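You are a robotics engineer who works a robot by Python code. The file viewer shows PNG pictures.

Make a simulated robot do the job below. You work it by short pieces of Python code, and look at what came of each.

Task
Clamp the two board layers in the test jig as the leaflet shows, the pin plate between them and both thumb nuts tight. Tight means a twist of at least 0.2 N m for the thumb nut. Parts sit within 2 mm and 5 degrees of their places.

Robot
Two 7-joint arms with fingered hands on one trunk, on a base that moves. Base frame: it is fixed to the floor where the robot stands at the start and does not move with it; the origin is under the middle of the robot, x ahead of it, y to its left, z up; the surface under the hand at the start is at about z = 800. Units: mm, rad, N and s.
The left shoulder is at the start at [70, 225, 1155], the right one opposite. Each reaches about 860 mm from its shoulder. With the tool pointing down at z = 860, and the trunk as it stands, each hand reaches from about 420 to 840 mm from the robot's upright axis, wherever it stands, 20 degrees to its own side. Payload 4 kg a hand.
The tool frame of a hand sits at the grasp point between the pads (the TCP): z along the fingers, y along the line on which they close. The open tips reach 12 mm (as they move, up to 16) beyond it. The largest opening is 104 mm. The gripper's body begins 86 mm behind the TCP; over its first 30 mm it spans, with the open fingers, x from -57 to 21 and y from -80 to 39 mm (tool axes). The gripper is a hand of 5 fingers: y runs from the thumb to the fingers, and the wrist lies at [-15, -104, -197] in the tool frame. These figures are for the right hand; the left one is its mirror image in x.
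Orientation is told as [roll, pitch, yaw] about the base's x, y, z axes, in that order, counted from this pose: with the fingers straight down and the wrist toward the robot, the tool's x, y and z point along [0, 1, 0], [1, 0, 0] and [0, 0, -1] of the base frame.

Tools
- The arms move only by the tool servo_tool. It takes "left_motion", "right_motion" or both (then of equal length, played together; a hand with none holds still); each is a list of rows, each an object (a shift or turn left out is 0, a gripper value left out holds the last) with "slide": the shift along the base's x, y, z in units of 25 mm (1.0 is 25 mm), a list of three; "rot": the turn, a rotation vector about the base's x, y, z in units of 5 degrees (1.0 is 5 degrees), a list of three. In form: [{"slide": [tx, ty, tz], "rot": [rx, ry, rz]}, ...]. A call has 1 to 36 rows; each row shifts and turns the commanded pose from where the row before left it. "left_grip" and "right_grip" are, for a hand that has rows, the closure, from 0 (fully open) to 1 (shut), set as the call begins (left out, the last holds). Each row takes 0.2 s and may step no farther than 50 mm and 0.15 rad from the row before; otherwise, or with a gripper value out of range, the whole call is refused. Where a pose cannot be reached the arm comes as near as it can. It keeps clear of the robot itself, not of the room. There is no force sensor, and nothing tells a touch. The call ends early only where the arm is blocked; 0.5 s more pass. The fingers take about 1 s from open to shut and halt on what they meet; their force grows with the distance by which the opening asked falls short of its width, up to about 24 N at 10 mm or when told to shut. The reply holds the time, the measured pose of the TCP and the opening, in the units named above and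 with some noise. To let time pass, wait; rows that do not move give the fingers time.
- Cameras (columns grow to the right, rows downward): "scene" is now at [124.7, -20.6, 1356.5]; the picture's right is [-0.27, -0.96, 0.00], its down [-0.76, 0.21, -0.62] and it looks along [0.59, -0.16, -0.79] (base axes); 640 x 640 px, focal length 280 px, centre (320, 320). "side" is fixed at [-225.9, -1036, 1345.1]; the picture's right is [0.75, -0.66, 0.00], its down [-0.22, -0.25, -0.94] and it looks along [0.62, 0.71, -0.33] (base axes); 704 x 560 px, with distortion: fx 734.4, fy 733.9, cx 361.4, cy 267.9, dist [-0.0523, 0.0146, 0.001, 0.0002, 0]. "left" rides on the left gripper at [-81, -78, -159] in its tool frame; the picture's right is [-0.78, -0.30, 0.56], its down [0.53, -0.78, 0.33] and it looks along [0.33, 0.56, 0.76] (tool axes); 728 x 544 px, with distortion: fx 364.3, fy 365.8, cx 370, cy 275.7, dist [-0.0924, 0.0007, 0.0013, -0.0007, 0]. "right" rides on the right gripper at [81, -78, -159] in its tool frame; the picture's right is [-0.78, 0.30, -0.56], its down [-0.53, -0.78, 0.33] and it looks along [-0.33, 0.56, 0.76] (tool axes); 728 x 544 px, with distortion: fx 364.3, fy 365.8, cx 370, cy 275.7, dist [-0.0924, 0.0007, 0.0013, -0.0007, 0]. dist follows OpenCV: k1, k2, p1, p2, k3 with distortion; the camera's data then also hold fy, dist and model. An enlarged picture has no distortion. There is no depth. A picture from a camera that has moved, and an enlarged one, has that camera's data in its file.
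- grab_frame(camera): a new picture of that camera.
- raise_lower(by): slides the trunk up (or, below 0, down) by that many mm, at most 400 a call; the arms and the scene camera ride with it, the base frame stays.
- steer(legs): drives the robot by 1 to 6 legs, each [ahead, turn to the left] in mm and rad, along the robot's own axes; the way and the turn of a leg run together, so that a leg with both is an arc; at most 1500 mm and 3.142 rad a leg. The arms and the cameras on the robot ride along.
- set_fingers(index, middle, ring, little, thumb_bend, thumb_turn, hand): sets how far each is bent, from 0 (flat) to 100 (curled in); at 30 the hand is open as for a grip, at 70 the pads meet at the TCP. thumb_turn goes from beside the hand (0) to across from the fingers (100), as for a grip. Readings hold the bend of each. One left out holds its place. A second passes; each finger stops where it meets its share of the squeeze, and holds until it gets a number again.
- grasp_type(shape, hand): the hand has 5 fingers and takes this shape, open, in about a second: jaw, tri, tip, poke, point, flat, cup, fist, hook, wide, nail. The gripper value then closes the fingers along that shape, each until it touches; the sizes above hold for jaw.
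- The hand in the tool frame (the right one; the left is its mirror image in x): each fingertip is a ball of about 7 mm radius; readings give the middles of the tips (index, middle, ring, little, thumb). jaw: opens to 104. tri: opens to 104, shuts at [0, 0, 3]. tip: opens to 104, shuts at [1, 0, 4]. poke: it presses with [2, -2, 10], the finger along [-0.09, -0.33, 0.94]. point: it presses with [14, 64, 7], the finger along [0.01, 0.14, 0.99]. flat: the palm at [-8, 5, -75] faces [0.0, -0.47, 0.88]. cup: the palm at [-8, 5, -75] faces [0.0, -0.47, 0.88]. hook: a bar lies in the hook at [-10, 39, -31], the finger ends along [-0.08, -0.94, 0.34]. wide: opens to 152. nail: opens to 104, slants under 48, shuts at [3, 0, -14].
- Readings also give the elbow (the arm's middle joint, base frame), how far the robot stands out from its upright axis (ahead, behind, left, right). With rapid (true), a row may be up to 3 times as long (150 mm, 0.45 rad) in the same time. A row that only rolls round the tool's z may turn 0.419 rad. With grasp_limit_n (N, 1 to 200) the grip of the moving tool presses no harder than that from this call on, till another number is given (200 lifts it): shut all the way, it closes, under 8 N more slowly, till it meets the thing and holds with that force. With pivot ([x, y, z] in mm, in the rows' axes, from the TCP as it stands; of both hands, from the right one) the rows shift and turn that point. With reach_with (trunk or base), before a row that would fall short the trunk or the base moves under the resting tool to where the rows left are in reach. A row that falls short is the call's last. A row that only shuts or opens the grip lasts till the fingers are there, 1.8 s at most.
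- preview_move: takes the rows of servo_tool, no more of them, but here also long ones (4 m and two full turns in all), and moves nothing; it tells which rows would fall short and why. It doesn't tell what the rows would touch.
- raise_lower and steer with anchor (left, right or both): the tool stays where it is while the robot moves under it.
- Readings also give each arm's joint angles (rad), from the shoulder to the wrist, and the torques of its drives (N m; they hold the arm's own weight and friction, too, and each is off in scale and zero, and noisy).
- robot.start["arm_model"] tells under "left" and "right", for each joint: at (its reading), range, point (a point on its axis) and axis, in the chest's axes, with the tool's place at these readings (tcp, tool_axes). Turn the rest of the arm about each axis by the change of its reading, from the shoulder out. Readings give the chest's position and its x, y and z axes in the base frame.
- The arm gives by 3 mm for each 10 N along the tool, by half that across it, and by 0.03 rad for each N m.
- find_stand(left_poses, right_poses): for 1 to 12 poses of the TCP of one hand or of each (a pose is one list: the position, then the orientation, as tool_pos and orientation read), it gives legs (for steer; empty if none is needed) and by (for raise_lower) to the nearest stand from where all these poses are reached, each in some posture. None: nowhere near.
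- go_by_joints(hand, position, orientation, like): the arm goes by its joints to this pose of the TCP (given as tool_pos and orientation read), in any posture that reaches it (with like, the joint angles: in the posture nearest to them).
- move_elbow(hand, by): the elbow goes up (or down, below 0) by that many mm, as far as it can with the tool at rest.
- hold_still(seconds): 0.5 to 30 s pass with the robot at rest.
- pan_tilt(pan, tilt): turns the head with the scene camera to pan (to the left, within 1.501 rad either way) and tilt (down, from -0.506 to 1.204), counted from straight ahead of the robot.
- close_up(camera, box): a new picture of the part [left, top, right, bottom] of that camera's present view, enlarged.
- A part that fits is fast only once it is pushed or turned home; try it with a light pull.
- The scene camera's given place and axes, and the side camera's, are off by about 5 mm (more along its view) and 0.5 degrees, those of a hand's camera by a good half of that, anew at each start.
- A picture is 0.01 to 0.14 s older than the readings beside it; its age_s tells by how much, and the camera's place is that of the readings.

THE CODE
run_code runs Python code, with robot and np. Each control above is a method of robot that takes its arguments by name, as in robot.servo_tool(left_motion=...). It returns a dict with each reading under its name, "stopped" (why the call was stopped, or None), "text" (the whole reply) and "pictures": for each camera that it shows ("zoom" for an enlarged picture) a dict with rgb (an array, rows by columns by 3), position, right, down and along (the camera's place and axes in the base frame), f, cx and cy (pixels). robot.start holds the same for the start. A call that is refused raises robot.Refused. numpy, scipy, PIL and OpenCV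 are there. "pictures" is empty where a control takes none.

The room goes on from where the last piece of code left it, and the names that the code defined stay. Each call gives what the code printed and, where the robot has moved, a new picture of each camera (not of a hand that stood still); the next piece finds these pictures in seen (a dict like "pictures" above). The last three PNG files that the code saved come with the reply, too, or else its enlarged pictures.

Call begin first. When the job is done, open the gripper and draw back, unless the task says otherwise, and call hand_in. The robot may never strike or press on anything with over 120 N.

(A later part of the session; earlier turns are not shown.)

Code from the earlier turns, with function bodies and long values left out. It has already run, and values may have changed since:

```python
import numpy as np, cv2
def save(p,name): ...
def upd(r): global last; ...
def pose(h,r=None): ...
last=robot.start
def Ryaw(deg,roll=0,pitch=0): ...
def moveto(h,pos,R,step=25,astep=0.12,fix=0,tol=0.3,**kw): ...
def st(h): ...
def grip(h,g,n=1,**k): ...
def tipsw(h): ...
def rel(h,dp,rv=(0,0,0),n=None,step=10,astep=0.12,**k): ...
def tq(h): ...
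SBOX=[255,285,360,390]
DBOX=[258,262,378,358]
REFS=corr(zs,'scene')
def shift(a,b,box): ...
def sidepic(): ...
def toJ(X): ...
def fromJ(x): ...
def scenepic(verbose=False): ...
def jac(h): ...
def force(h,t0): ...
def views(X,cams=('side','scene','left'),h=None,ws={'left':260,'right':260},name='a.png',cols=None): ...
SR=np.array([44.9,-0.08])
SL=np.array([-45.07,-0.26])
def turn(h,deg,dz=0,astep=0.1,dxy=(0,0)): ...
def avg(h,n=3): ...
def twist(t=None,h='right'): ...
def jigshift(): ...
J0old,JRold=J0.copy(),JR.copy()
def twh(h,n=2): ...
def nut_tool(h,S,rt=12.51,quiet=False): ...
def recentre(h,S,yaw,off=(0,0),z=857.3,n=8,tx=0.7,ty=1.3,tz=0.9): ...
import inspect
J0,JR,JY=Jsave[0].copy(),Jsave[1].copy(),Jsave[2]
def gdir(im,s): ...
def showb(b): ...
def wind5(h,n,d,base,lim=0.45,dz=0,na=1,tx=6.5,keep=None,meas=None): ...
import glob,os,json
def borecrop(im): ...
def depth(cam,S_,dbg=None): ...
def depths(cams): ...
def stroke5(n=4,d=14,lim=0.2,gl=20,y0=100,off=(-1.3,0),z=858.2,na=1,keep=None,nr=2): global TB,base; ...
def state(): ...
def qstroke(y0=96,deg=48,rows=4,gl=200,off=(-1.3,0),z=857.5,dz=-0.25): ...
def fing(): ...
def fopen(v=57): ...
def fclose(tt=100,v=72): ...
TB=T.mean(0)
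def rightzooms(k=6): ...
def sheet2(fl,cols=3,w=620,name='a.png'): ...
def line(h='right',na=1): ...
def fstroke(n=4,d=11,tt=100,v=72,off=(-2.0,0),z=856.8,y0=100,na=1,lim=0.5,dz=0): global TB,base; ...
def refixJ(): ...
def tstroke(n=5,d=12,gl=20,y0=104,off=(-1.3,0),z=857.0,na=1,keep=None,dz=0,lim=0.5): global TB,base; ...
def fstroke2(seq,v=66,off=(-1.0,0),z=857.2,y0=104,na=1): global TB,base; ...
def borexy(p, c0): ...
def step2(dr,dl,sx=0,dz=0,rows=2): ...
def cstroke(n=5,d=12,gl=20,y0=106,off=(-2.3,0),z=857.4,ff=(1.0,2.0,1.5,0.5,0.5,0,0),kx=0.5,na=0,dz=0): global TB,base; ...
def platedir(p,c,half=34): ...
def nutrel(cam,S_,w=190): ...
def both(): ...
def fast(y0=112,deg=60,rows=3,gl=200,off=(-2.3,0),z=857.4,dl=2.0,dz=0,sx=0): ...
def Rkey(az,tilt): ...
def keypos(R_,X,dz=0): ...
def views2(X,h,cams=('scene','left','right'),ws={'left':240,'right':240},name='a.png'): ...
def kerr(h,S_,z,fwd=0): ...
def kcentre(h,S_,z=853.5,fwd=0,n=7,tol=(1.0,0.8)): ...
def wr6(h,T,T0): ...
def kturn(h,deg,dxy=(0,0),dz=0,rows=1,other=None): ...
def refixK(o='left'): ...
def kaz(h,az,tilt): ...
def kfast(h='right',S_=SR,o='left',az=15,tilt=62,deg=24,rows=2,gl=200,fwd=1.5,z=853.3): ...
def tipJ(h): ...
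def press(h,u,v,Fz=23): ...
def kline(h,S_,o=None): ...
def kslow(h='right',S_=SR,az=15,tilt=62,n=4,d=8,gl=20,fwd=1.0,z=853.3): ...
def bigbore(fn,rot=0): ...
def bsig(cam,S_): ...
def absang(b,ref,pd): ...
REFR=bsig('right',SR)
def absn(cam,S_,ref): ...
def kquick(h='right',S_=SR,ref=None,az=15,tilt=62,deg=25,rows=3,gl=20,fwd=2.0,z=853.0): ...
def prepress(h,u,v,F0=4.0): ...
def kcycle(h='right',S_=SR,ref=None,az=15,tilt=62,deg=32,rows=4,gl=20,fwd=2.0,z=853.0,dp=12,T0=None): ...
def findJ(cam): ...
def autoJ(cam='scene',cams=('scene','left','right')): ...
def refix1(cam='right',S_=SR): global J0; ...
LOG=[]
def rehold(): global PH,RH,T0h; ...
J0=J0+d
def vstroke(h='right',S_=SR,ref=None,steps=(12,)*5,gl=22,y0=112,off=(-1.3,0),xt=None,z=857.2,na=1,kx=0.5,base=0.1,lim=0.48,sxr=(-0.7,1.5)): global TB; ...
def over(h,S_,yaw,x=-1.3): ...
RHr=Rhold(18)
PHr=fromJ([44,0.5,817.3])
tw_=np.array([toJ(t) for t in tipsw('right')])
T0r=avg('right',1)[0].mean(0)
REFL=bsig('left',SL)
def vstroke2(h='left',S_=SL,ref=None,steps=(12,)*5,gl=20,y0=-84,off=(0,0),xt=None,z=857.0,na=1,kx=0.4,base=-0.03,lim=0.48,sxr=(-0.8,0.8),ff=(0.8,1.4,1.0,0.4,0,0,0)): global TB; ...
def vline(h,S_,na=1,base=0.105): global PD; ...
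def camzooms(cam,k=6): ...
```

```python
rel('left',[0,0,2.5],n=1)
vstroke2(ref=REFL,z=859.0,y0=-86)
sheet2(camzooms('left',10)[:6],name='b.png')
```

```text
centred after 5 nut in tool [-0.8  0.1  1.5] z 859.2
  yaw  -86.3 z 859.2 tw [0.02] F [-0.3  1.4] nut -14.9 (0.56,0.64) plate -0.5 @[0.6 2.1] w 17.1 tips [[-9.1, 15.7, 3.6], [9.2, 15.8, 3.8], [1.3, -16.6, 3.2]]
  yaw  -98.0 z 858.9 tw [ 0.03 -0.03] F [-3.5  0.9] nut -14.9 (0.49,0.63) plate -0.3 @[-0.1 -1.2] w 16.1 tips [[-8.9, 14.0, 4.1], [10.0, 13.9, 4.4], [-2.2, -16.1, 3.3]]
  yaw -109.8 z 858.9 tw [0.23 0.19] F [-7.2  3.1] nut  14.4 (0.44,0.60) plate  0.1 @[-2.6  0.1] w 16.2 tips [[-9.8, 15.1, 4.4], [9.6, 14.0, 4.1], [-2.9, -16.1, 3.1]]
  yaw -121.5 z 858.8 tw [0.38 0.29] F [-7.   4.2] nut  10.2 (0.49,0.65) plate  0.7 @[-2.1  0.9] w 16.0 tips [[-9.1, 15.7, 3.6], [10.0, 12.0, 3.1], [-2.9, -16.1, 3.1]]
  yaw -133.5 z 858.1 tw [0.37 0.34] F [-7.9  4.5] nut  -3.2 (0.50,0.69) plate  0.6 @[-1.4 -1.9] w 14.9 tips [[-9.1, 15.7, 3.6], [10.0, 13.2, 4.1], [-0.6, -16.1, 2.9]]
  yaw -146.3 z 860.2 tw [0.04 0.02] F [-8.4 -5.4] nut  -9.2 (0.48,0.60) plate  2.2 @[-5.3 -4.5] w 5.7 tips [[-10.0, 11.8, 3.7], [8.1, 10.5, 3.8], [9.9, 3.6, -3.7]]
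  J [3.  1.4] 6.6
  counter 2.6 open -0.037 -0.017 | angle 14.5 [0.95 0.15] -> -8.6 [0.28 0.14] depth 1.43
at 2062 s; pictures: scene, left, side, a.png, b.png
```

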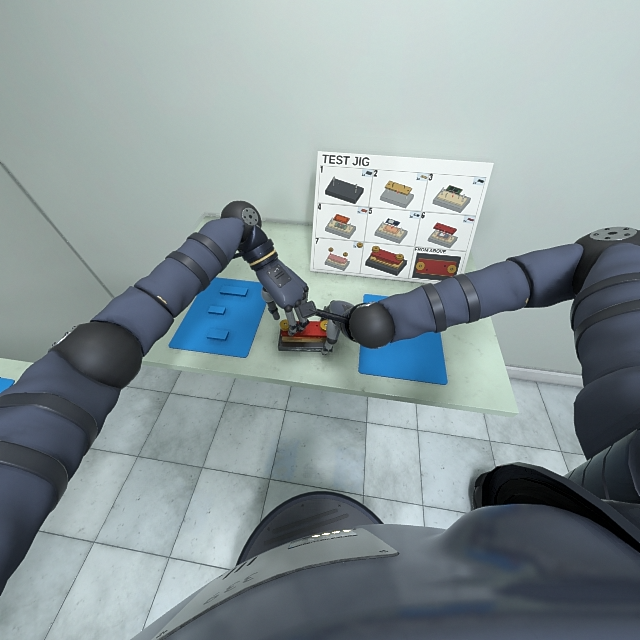

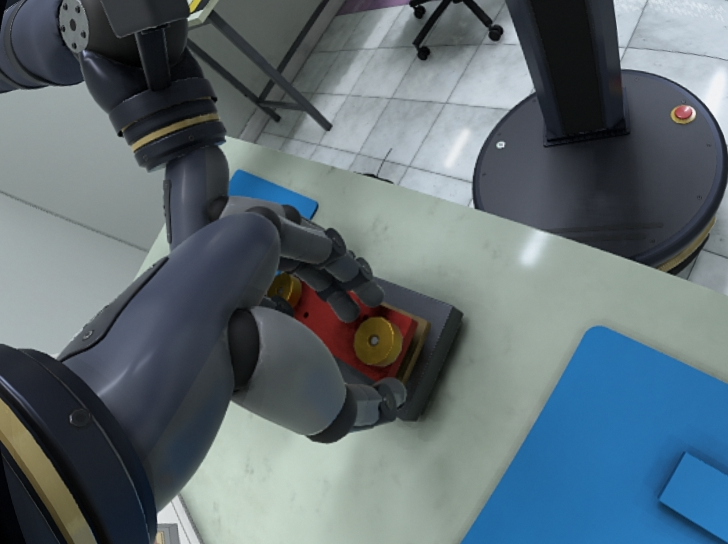

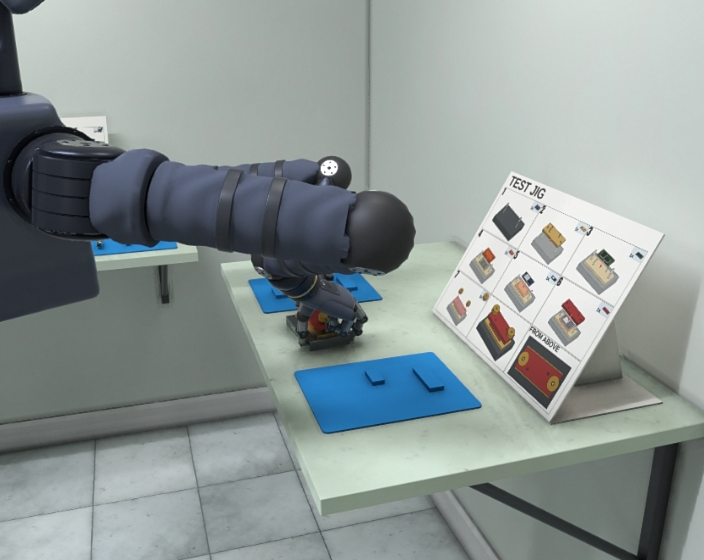

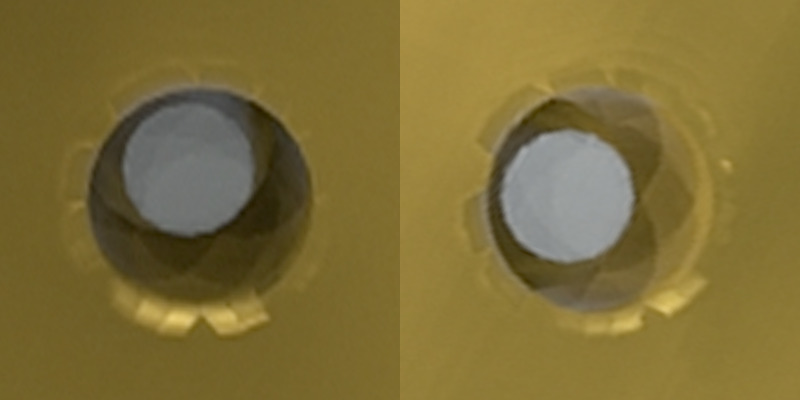

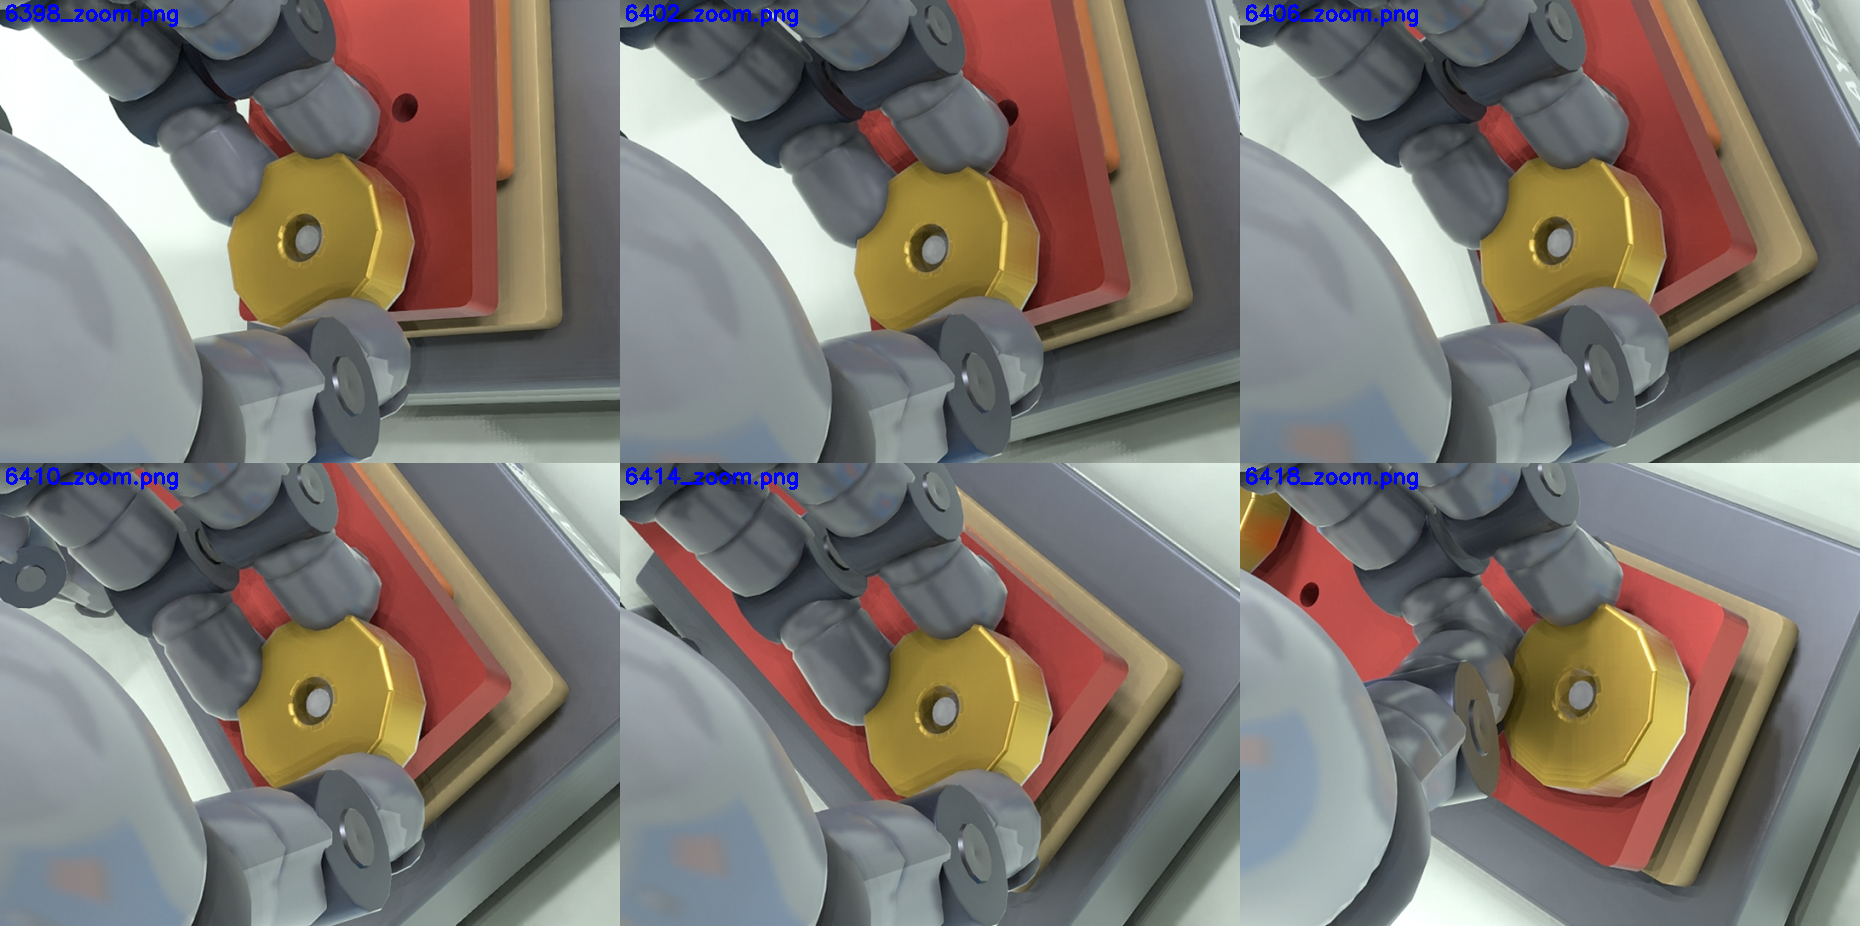

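```python
rel('left',[0,0,38],step=10)
turn('left',55,astep=0.14)
moveto('left',fromJ([-120,0,925]),Ryaw(-60),step=20)
print('L',absn('left',SL,REFL)[:2],nutrel('right',SL)[0],'R',nutrel('right',SR)[0])
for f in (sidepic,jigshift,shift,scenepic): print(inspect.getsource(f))
print(type(REFS), SBOX, DBOX, [type(x) for x in REFS] if not isinstance(REFS,dict) else REFS.keys())
fs=sorted(glob.glob('pics/*.png'),key=lambda s:int(os.path.basename(s).split('_')[0])); print([os.path.basename(s) for s in fs[:60]])
```

```text
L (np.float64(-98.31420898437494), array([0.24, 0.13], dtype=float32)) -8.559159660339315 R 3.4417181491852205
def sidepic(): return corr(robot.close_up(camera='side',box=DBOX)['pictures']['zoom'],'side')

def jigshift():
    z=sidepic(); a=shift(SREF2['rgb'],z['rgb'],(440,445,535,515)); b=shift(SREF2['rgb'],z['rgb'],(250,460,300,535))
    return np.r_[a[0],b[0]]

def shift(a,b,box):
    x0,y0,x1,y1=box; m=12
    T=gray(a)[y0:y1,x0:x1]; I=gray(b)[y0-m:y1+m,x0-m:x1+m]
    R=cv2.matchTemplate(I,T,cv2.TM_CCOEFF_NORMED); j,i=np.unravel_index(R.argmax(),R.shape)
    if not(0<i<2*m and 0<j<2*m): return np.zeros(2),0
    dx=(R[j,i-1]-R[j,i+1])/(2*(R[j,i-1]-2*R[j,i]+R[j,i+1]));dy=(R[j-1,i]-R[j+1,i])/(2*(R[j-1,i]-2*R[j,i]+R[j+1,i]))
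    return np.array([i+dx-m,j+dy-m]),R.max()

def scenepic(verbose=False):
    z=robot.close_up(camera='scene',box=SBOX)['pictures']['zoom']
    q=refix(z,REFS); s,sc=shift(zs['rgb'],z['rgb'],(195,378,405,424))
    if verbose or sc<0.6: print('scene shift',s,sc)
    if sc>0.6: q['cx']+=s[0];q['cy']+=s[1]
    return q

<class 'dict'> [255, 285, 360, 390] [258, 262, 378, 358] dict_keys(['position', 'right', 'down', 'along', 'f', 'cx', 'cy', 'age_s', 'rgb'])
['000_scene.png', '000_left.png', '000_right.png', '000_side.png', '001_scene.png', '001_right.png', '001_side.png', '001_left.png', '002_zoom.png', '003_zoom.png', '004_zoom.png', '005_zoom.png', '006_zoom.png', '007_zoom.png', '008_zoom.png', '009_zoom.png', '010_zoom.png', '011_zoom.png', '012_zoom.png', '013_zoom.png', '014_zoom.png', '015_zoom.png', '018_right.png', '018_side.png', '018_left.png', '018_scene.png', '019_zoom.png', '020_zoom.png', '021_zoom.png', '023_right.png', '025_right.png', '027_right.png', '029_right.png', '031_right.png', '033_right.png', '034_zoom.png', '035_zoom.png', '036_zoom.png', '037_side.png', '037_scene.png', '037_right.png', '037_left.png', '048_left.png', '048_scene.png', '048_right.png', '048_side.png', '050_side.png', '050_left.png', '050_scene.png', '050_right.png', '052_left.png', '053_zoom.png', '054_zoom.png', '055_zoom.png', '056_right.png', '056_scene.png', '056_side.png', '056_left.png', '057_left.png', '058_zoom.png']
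at 2068 s; pictures: scene, left, side, 6437_zoom.png, 6439_zoom.png, 6441_zoom.png
```

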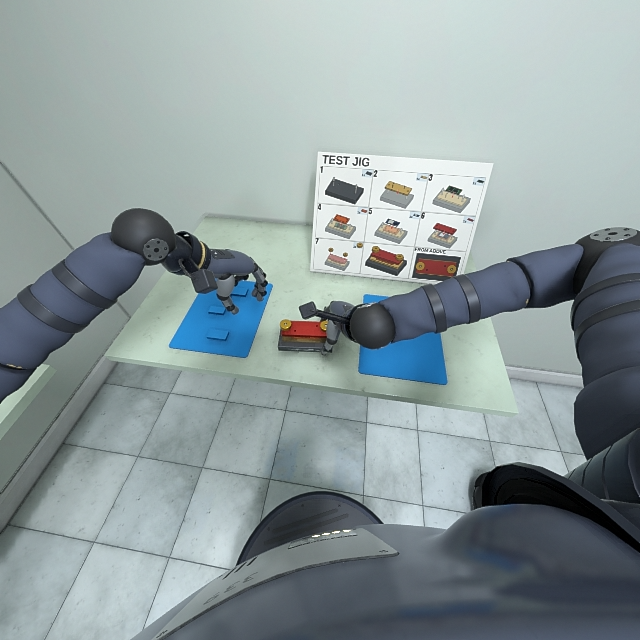

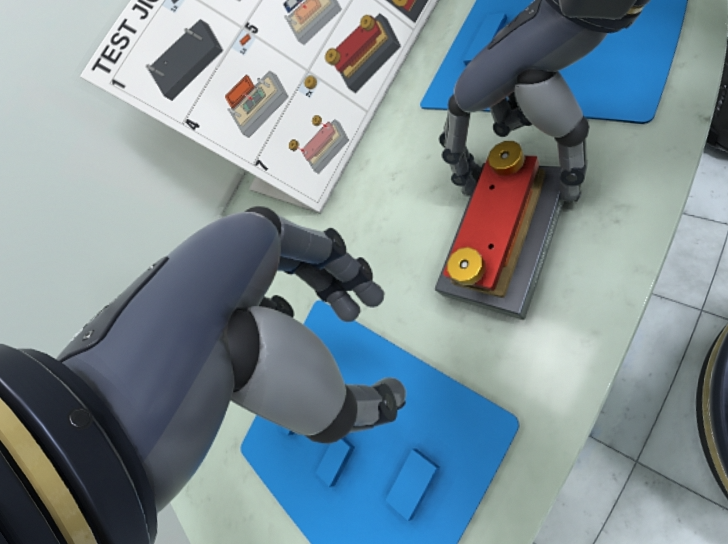

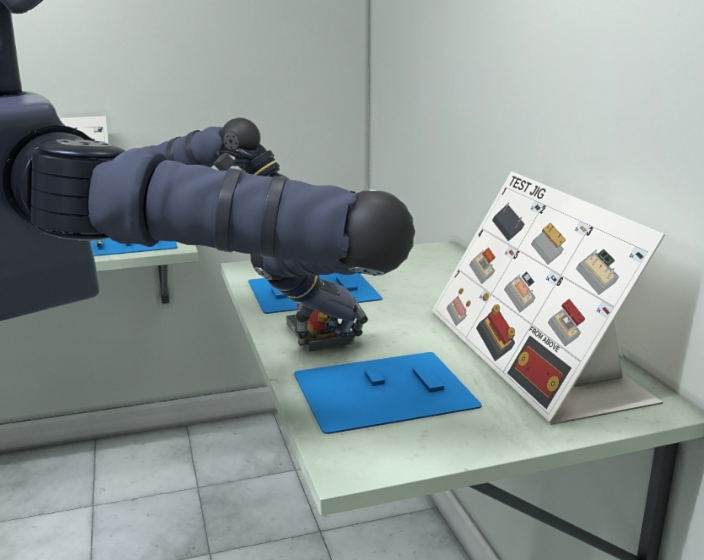

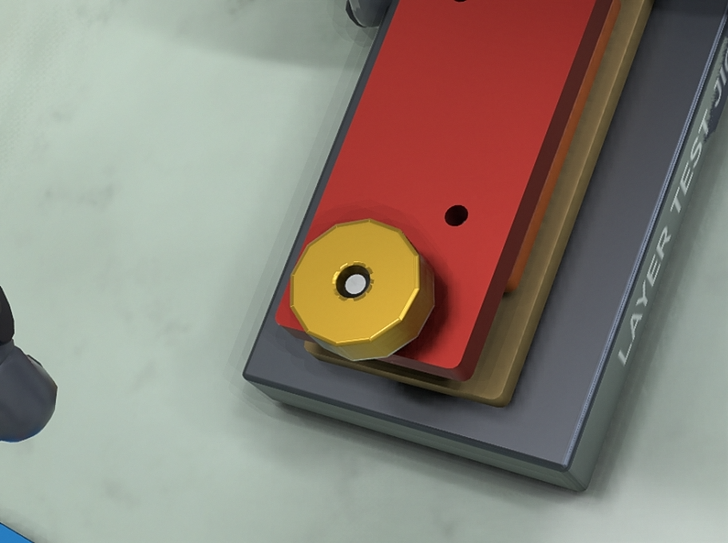

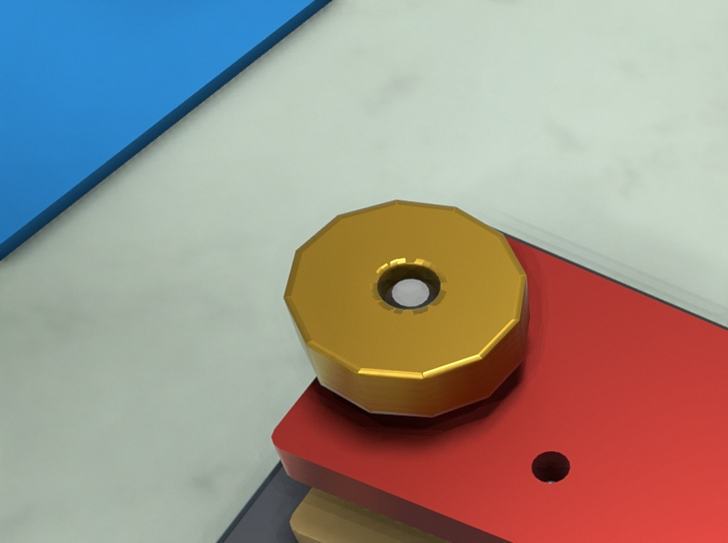

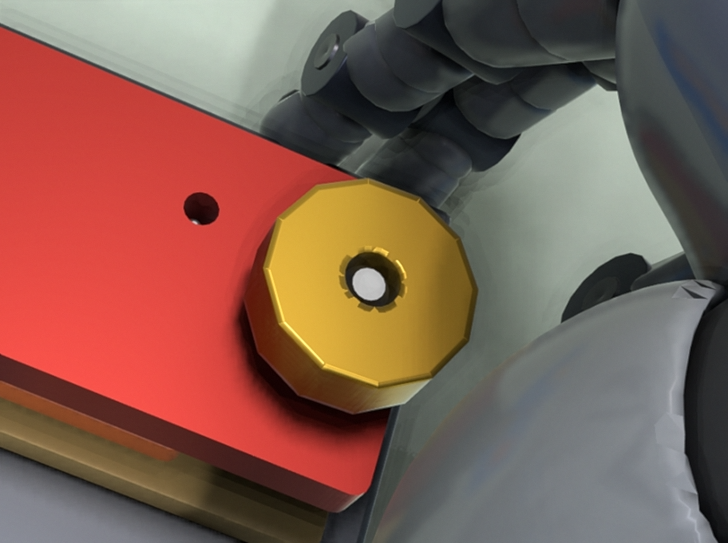

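```python
import time, inspect
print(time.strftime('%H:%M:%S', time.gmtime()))
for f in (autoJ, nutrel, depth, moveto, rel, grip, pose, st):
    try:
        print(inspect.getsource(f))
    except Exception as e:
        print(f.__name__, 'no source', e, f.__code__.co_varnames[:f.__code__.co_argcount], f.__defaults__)
print(J0, JY, J0old)
st()
```

```text
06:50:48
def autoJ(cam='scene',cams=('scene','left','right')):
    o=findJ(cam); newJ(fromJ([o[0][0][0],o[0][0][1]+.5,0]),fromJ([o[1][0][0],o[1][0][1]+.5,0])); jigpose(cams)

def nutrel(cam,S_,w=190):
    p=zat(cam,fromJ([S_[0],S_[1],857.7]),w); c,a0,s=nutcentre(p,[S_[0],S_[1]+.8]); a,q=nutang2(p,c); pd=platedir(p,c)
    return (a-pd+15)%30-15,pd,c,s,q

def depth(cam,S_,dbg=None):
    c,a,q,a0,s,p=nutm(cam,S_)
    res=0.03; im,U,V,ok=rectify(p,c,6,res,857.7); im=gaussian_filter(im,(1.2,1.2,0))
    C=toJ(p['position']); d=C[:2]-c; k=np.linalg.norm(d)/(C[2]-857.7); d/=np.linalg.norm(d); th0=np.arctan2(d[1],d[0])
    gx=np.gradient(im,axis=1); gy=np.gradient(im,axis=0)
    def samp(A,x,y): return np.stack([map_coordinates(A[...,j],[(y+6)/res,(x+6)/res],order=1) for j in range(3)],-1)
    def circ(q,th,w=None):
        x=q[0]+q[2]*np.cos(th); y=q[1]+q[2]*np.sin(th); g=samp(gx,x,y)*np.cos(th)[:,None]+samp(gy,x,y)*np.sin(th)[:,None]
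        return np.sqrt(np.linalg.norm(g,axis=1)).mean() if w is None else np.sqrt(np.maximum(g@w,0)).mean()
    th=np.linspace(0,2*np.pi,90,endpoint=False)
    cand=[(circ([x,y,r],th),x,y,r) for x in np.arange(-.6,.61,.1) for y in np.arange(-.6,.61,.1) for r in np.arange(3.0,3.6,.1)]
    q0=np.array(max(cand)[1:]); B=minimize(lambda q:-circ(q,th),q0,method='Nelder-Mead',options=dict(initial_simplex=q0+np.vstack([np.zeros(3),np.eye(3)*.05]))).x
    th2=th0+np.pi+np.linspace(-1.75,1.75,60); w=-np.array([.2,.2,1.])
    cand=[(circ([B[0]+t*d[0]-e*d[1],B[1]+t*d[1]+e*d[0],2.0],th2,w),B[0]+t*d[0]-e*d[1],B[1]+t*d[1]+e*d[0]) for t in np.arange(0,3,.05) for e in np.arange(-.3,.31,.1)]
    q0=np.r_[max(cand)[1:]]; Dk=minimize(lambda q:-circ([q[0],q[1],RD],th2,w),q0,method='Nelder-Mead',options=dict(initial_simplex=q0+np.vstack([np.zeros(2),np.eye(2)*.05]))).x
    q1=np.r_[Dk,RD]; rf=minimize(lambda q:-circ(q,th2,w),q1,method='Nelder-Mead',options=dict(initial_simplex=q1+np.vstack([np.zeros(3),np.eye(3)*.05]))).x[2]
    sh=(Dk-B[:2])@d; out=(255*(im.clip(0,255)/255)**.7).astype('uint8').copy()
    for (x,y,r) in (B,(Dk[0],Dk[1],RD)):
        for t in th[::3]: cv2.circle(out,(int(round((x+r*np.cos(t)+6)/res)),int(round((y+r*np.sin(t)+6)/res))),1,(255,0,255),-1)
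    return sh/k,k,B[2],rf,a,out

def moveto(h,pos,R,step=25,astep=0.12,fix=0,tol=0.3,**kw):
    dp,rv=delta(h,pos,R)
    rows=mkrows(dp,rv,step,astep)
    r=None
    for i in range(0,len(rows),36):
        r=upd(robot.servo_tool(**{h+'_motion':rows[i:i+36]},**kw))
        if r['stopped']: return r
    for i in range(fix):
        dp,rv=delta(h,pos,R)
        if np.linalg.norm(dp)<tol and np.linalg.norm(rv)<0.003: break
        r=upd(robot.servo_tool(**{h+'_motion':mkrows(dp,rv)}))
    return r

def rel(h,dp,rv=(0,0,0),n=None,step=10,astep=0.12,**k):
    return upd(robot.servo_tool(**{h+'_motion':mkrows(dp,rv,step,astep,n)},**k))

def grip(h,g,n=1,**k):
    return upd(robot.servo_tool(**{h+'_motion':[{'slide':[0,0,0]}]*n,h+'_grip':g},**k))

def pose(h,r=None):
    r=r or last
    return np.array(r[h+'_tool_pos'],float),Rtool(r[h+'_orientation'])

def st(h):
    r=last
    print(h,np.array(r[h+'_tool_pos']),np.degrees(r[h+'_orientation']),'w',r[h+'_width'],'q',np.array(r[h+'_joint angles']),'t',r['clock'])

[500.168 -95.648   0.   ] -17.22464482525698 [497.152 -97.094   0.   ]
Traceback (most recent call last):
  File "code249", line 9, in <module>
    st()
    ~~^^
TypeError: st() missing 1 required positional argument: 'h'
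at 2068 s; pictures: none, as the robot has not moved
```

```python
st('right'); st('left')
autoJ()
print(J0,JY)
from PIL import Image
a=robot.grab_frame(camera='scene')['pictures']['scene']['rgb']; b=robot.grab_frame(camera='side')['pictures']['side']['rgb']
Image.fromarray(a).save('a.png'); Image.fromarray(b).save('b.png')
```

```text
right [ 486.  -137.9  817.1] [ 18.105  -0.057 -19.022] w 62.7 q [ 1.412  0.843 -1.951  2.173  0.421 -1.178  2.14 ] t 2067.7
left [534.3  17.4 928.5] [ -0.057  -0.344 -59.759] w 39.3 q [ 1.126  0.511 -1.077  1.754  1.194 -1.232  0.047] t 2067.7
   scene [(array([-44.4,  -0.6]), 0.85), (array([46.2, -1.5]), 0.49)]
J [499.513 -96.477   0.   ] -17.903789477353676 moved 2.440146968316995 5.926210522646322
   scene [513.9 -53.2] 0.82 ang -8.7 [ 486.5 -138.9] 0.53 ang 3.4
   left [513.6 -51.2] 0.62 ang -12.3 [ 486.2 -136.5] 0.7 ang 2.6
   right [513.  -54.9] 0.65 ang -11.4 [ 485.7 -139.8] 0.68 ang 2.4
J [499.002 -95.517   0.   ] -17.914342016478386 moved 2.4303707552551423 5.915657983521612
[499.002 -95.517   0.   ] -17.914342016478386
at 2068 s; pictures: a.png, b.png
```

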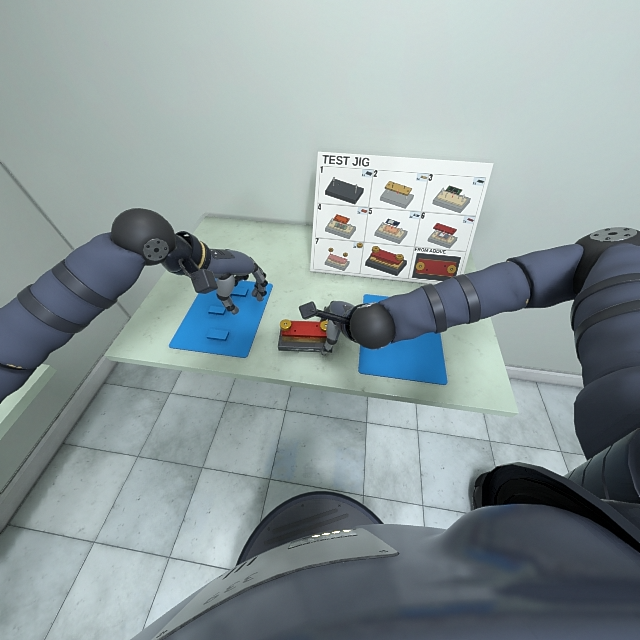

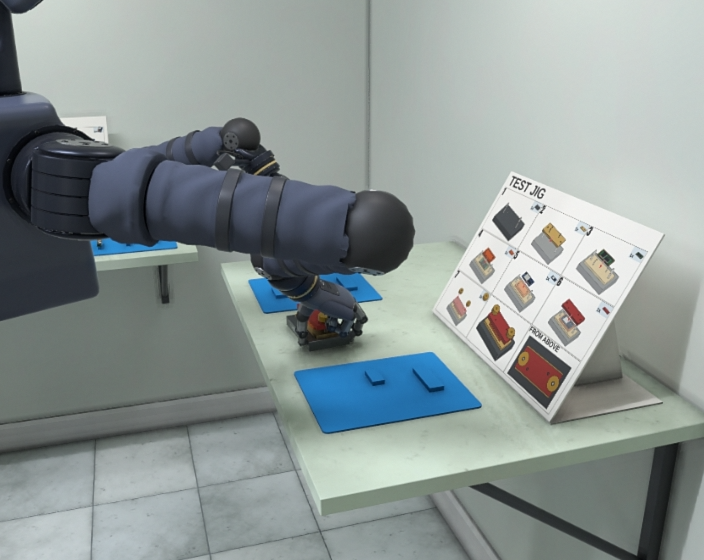

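```python
def jigback(deg,d,h='right'):
    p,R=pose(h)
    piv=np.r_[J0[:2],p[2]]-p
    r=upd(robot.servo_tool(**{h+'_motion':[{'rot':[0,0,deg/6/5],'slide':list(np.array(d,float)/25/6)}]*6},pivot=list(piv)))
    print(r['stopped']); upd(robot.hold_still(seconds=1.5)); st(h)
d=J0old-J0; d[2]=0; deg=-23.83-JY
print(d,deg)
jigback(deg,d)
J0s,JYs=J0.copy(),JY
autoJ()
```

```text
[-1.85  -1.576  0.   ] -5.915657983521612
None
right [ 479.4 -138.8  817.7] [ 17.934  -0.401 -25.096] w 63.3 q [ 1.381  0.808 -1.927  2.192  0.415 -1.307  2.236] t 2070.8
   scene [(array([-43.8,   3.3]), 0.85), (array([46.2, -5.1]), 0.41)]
J [498.388 -96.669   0.   ] -23.356500898137917 moved 1.3066425951372052 0.4734991018620818
   scene [516.7 -55.1] 0.82 ang -8.4 [ 481.4 -137.8] 0.5 ang 5.7
   left [516.3 -53. ] 0.62 ang -12.8 [ 481.2 -135.6] 0.73 ang 0.5
   right [514.8 -56. ] 0.59 ang -0.6 [ 479.6 -138.6] 0.6 ang 2.5
J [497.355 -95.639   0.   ] -23.151724279734637 moved 1.468917261404343 0.6782757202653613
at 2071 s; pictures: scene, right, side, 6470_zoom.png, 6472_zoom.png, 6474_zoom.png
```

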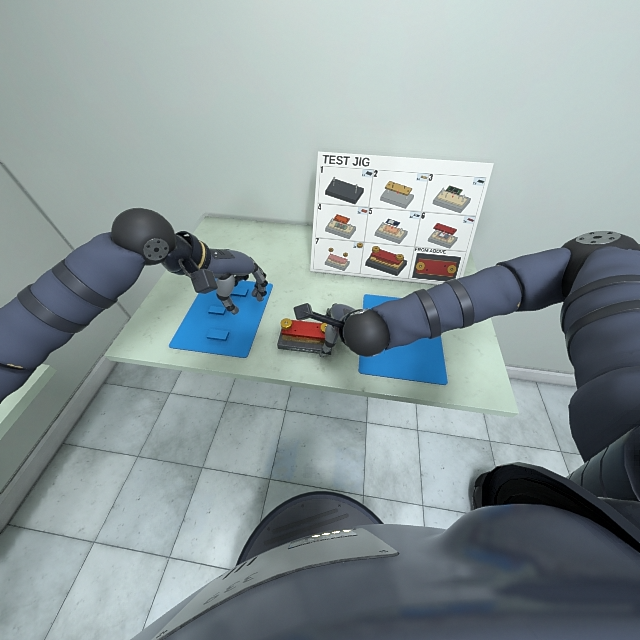

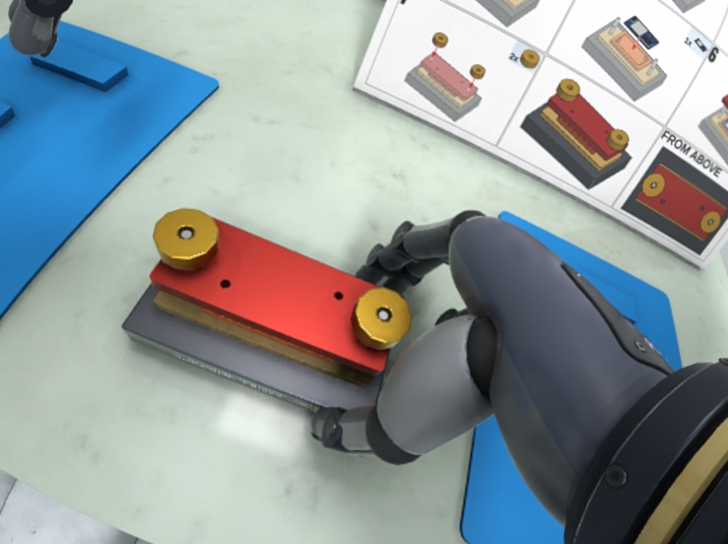

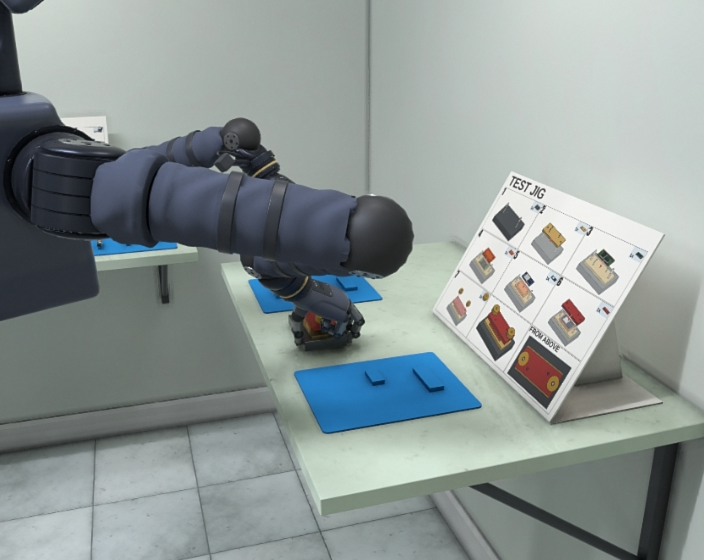

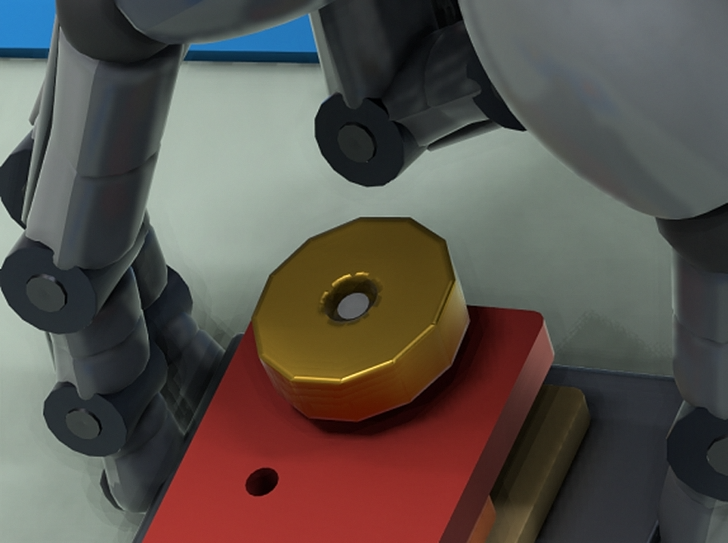

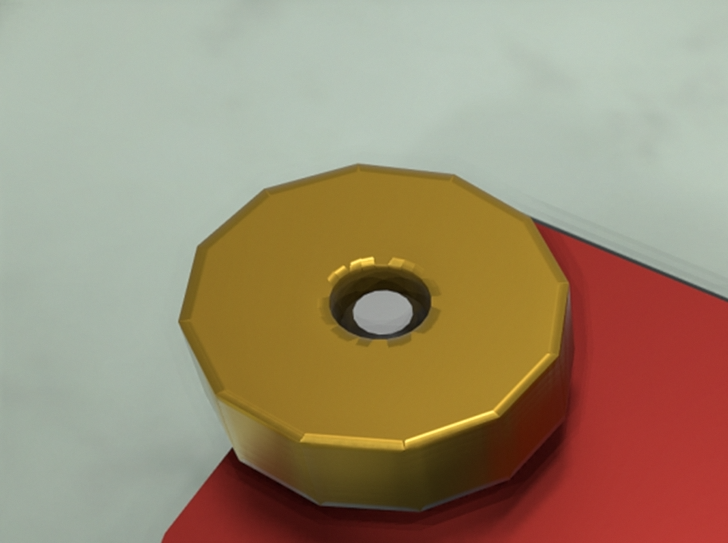

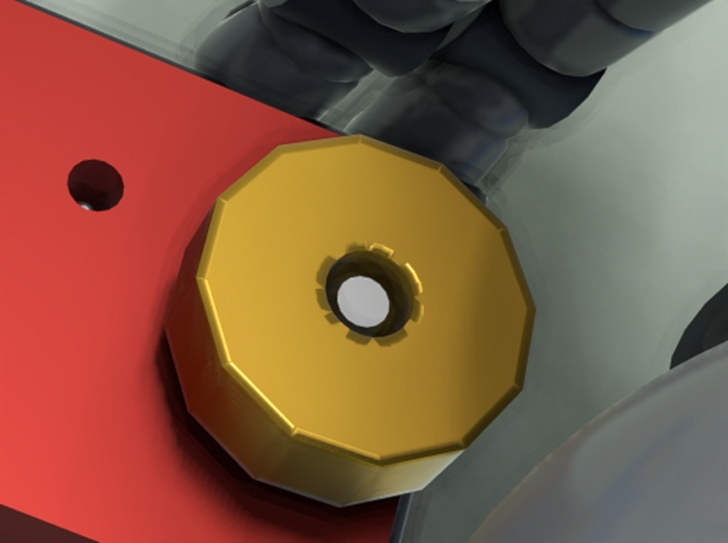

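```python
r=grip('right',0.1,n=3,grasp_limit_n=200); st('right')
print(toJ(tipsw('right')[0]),toJ(tipsw('right')[1]),toJ(tipsw('right')[4]))
p,R=pose('right')
if last['right_width']>85:
    r=rel('right',-85*R[:,2],step=10); print(r['stopped']); st('right')
```

```text
right [ 479.6 -140.5  818.4] [ 17.876  -0.401 -25.783] w 95.6 q [ 1.379  0.81  -1.927  2.194  0.415 -1.318  2.244] t 2073.3
[ 41.755  55.776 817.363] [ 56.849  55.122 811.755] [ 44.653 -54.167 816.135]
None
right [ 467.7 -162.5  900.3] [ 17.876  -0.516 -25.783] w 95.6 q [ 1.543  0.946 -1.834  2.354  0.625 -1.381  2.129] t 2075.5
at 2076 s; pictures: scene, right, side
```

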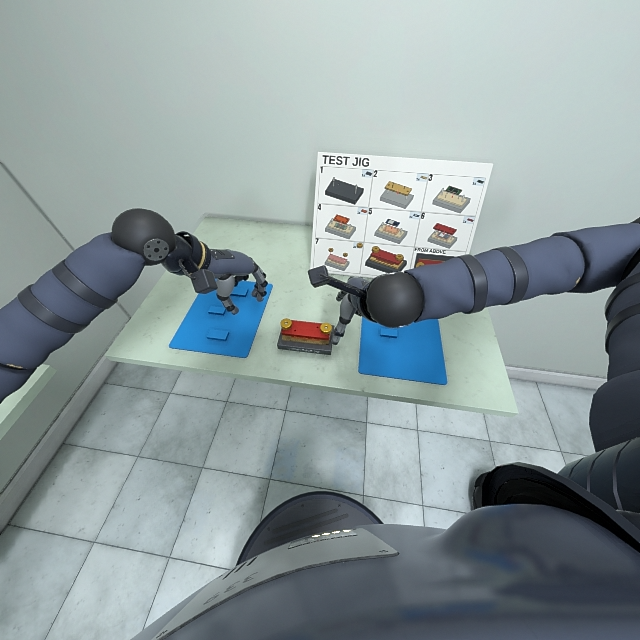

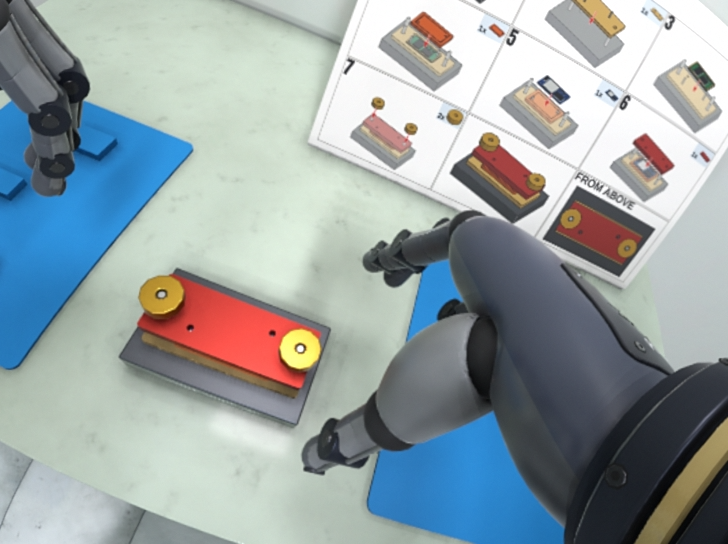

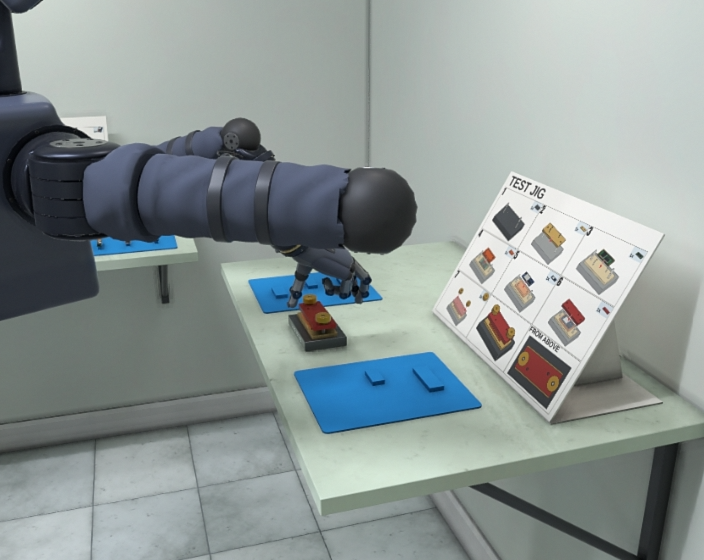

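```python
upd(robot.hold_still(seconds=10))
autoJ()
for cam,S,nm in (('left',SL,'L'),('right',SL,'L'),('scene',SL,'L'),('right',SR,'R'),('left',SR,'R'),('scene',SR,'R')):
    try:
        a=[nutrel(cam,S) for _ in range(2)]
        print(cam,nm,'ang',[round(x[0],1) for x in a],'q',[round(x[4],2) for x in a],'depth',round(depth(cam,S)[0],2))
    except Exception as e: print(cam,nm,e)
import os
s0=np.array(Image.open('pics/000_side.png').convert('RGB')); s1=robot.grab_frame(camera='side')['pictures']['side']['rgb']
def cr(a): return cv2.resize(a[270:370,260:380],None,fx=7,fy=7,interpolation=cv2.INTER_CUBIC)
save(np.hstack([cr(s0),cr(s1)]),'a.png')
save(np.hstack([s0,s1]),'b.png')
save(sidepic()['rgb'],'c.png')
```

```text
scene [(array([-44.7,   0.6]), 0.85), (array([45.3,  0.6]), 0.85)]
J [498.371 -96.492   0.   ] -23.2617242797346 moved 1.3593238106186134 0.5682757202653974
   scene [516.5 -55.1] 0.82 ang -8.3 [ 481.3 -137.9] 0.8 ang 2.6
   left [516.2 -53. ] 0.62 ang -12.7 [ 481.2 -135.5] 0.74 ang 2.3
   right [515.6 -55.3] 0.73 ang -5.3 [ 480.5 -137.7] 0.79 ang 4.4
J [497.927 -95.587   0.   ] -23.147480460421008 moved 1.694214037732814 0.6825195395789905
left L ang [np.float64(-8.2), np.float64(-8.2)] q [np.float32(0.77), np.float32(0.77)] depth 1.29
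right L ang [np.float64(-8.5), np.float64(-8.5)] q [np.float32(0.84), np.float32(0.83)] depth 1.29
scene L ang [np.float64(-9.6), np.float64(-9.5)] q [np.float32(0.12), np.float32(0.13)] depth 1.15
right R ang [np.float64(3.5), np.float64(3.5)] q [np.float32(0.88), np.float32(0.88)] depth 1.42
left R ang [np.float64(3.4), np.float64(3.4)] q [np.float32(0.81), np.float32(0.82)] depth 1.4
scene R ang [np.float64(4.1), np.float64(4.0)] q [np.float32(0.35), np.float32(0.35)] depth 1.17
at 2086 s; pictures: scene, side, a.png, b.png, c.png
```

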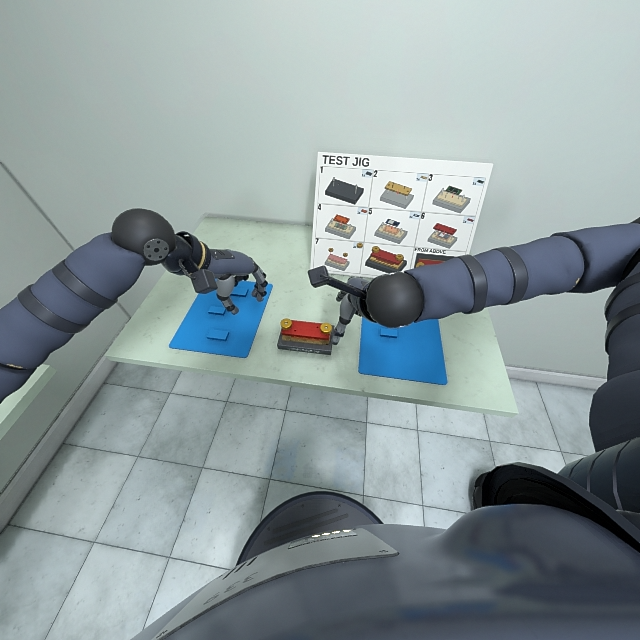

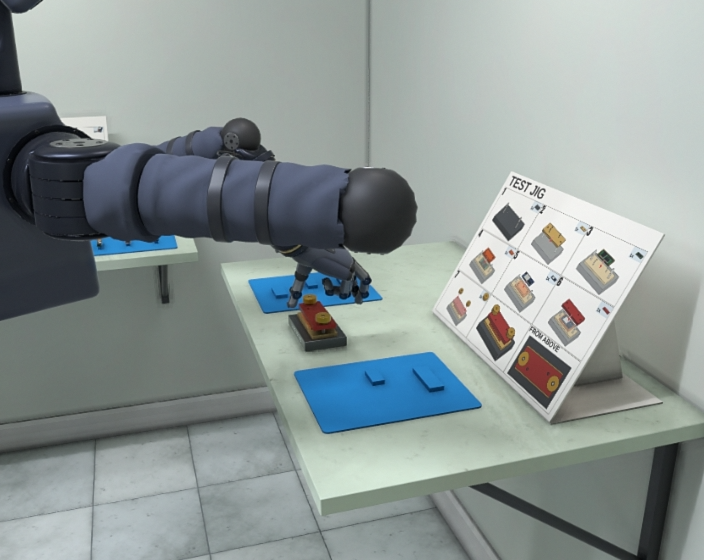

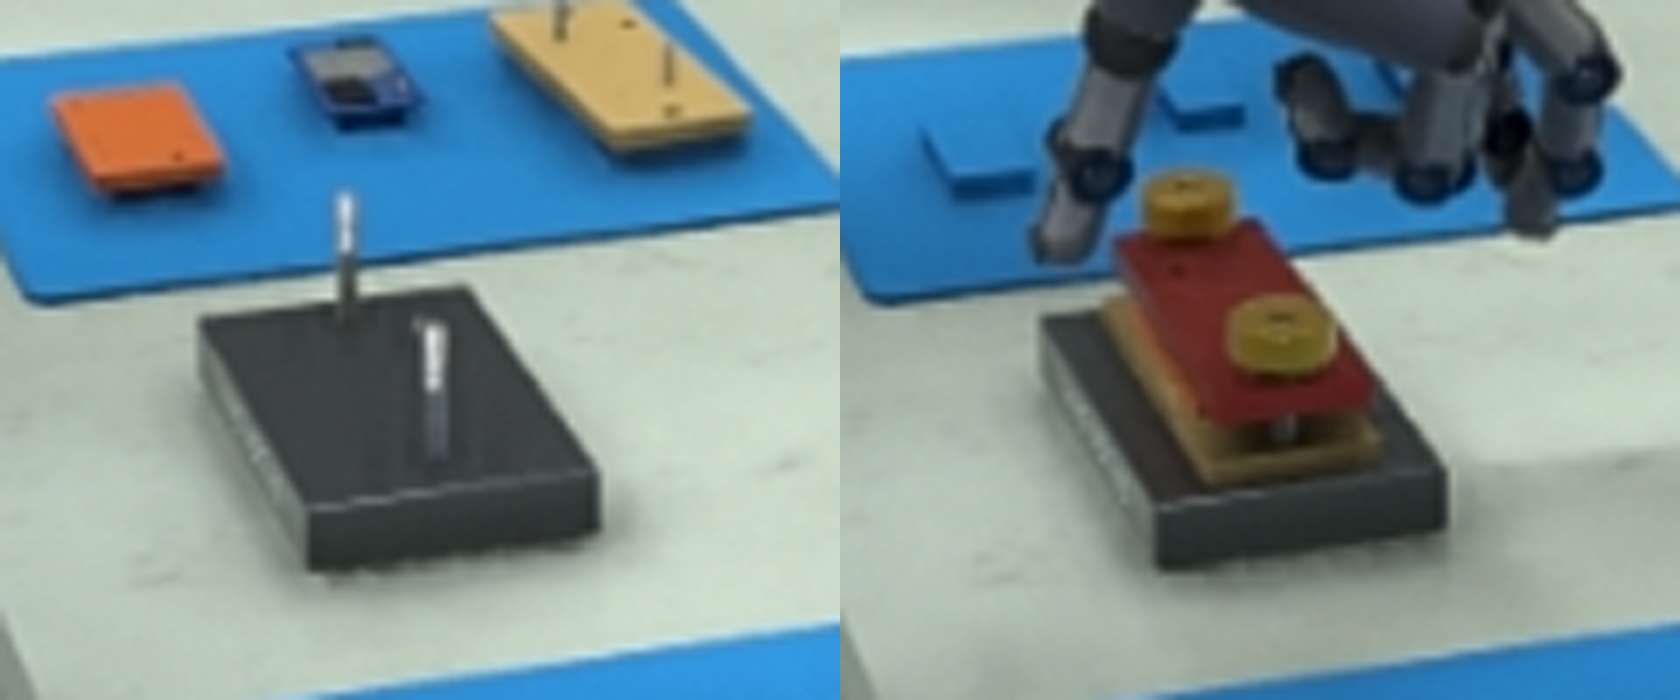

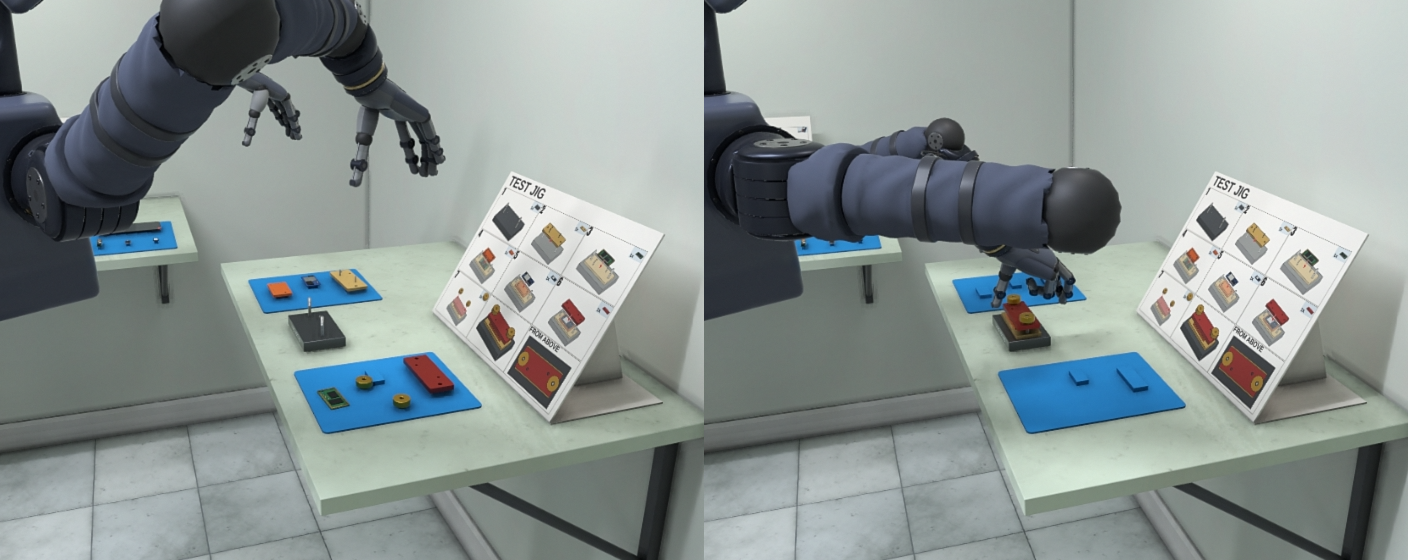

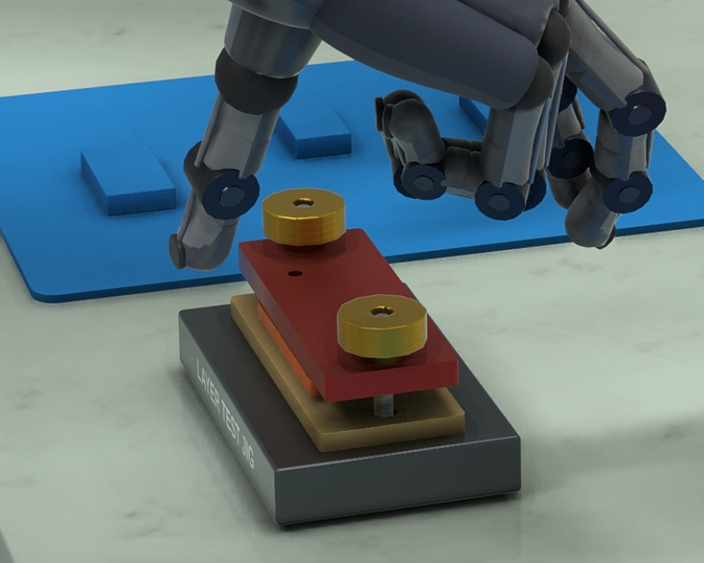

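```python
z1=robot.close_up(camera='right',box=[430,110,680,297])['pictures']['zoom']['rgb']
z2=robot.close_up(camera='right',box=[100,250,350,437])['pictures']['zoom']['rgb']
save(np.hstack([z1,z2]),'a.png')
rowsL=[{'slide':[0,0,0.8]}]*2+[{'slide':[-0.1,0.5,0.6]}]*6
rowsR=[{'slide':[0,0,0.8]}]*2+[{'slide':[0,-0.5,0.7]}]*6
pv=robot.preview_move(left_motion=rowsL,right_motion=rowsR); print(pv['text'][:600])
```

```text
every row is in reach
left fingertips at the last pose, as now bent (base frame): [[526.0, 65.0, 1052.0], [542.0, 74.0, 1052.0], [539.0, 111.0, 1112.0], [549.0, 118.0, 1118.0], [506.0, 117.0, 1053.0]]
right fingertips at the last pose, as now bent (base frame): [[520.0, -253.0, 1042.0], [514.0, -267.0, 1037.0], [444.0, -272.0, 1088.0], [438.0, -282.0, 1091.0], [419.0, -213.0, 1041.0]]
at 2086 s; pictures: scene, side, a.png
```

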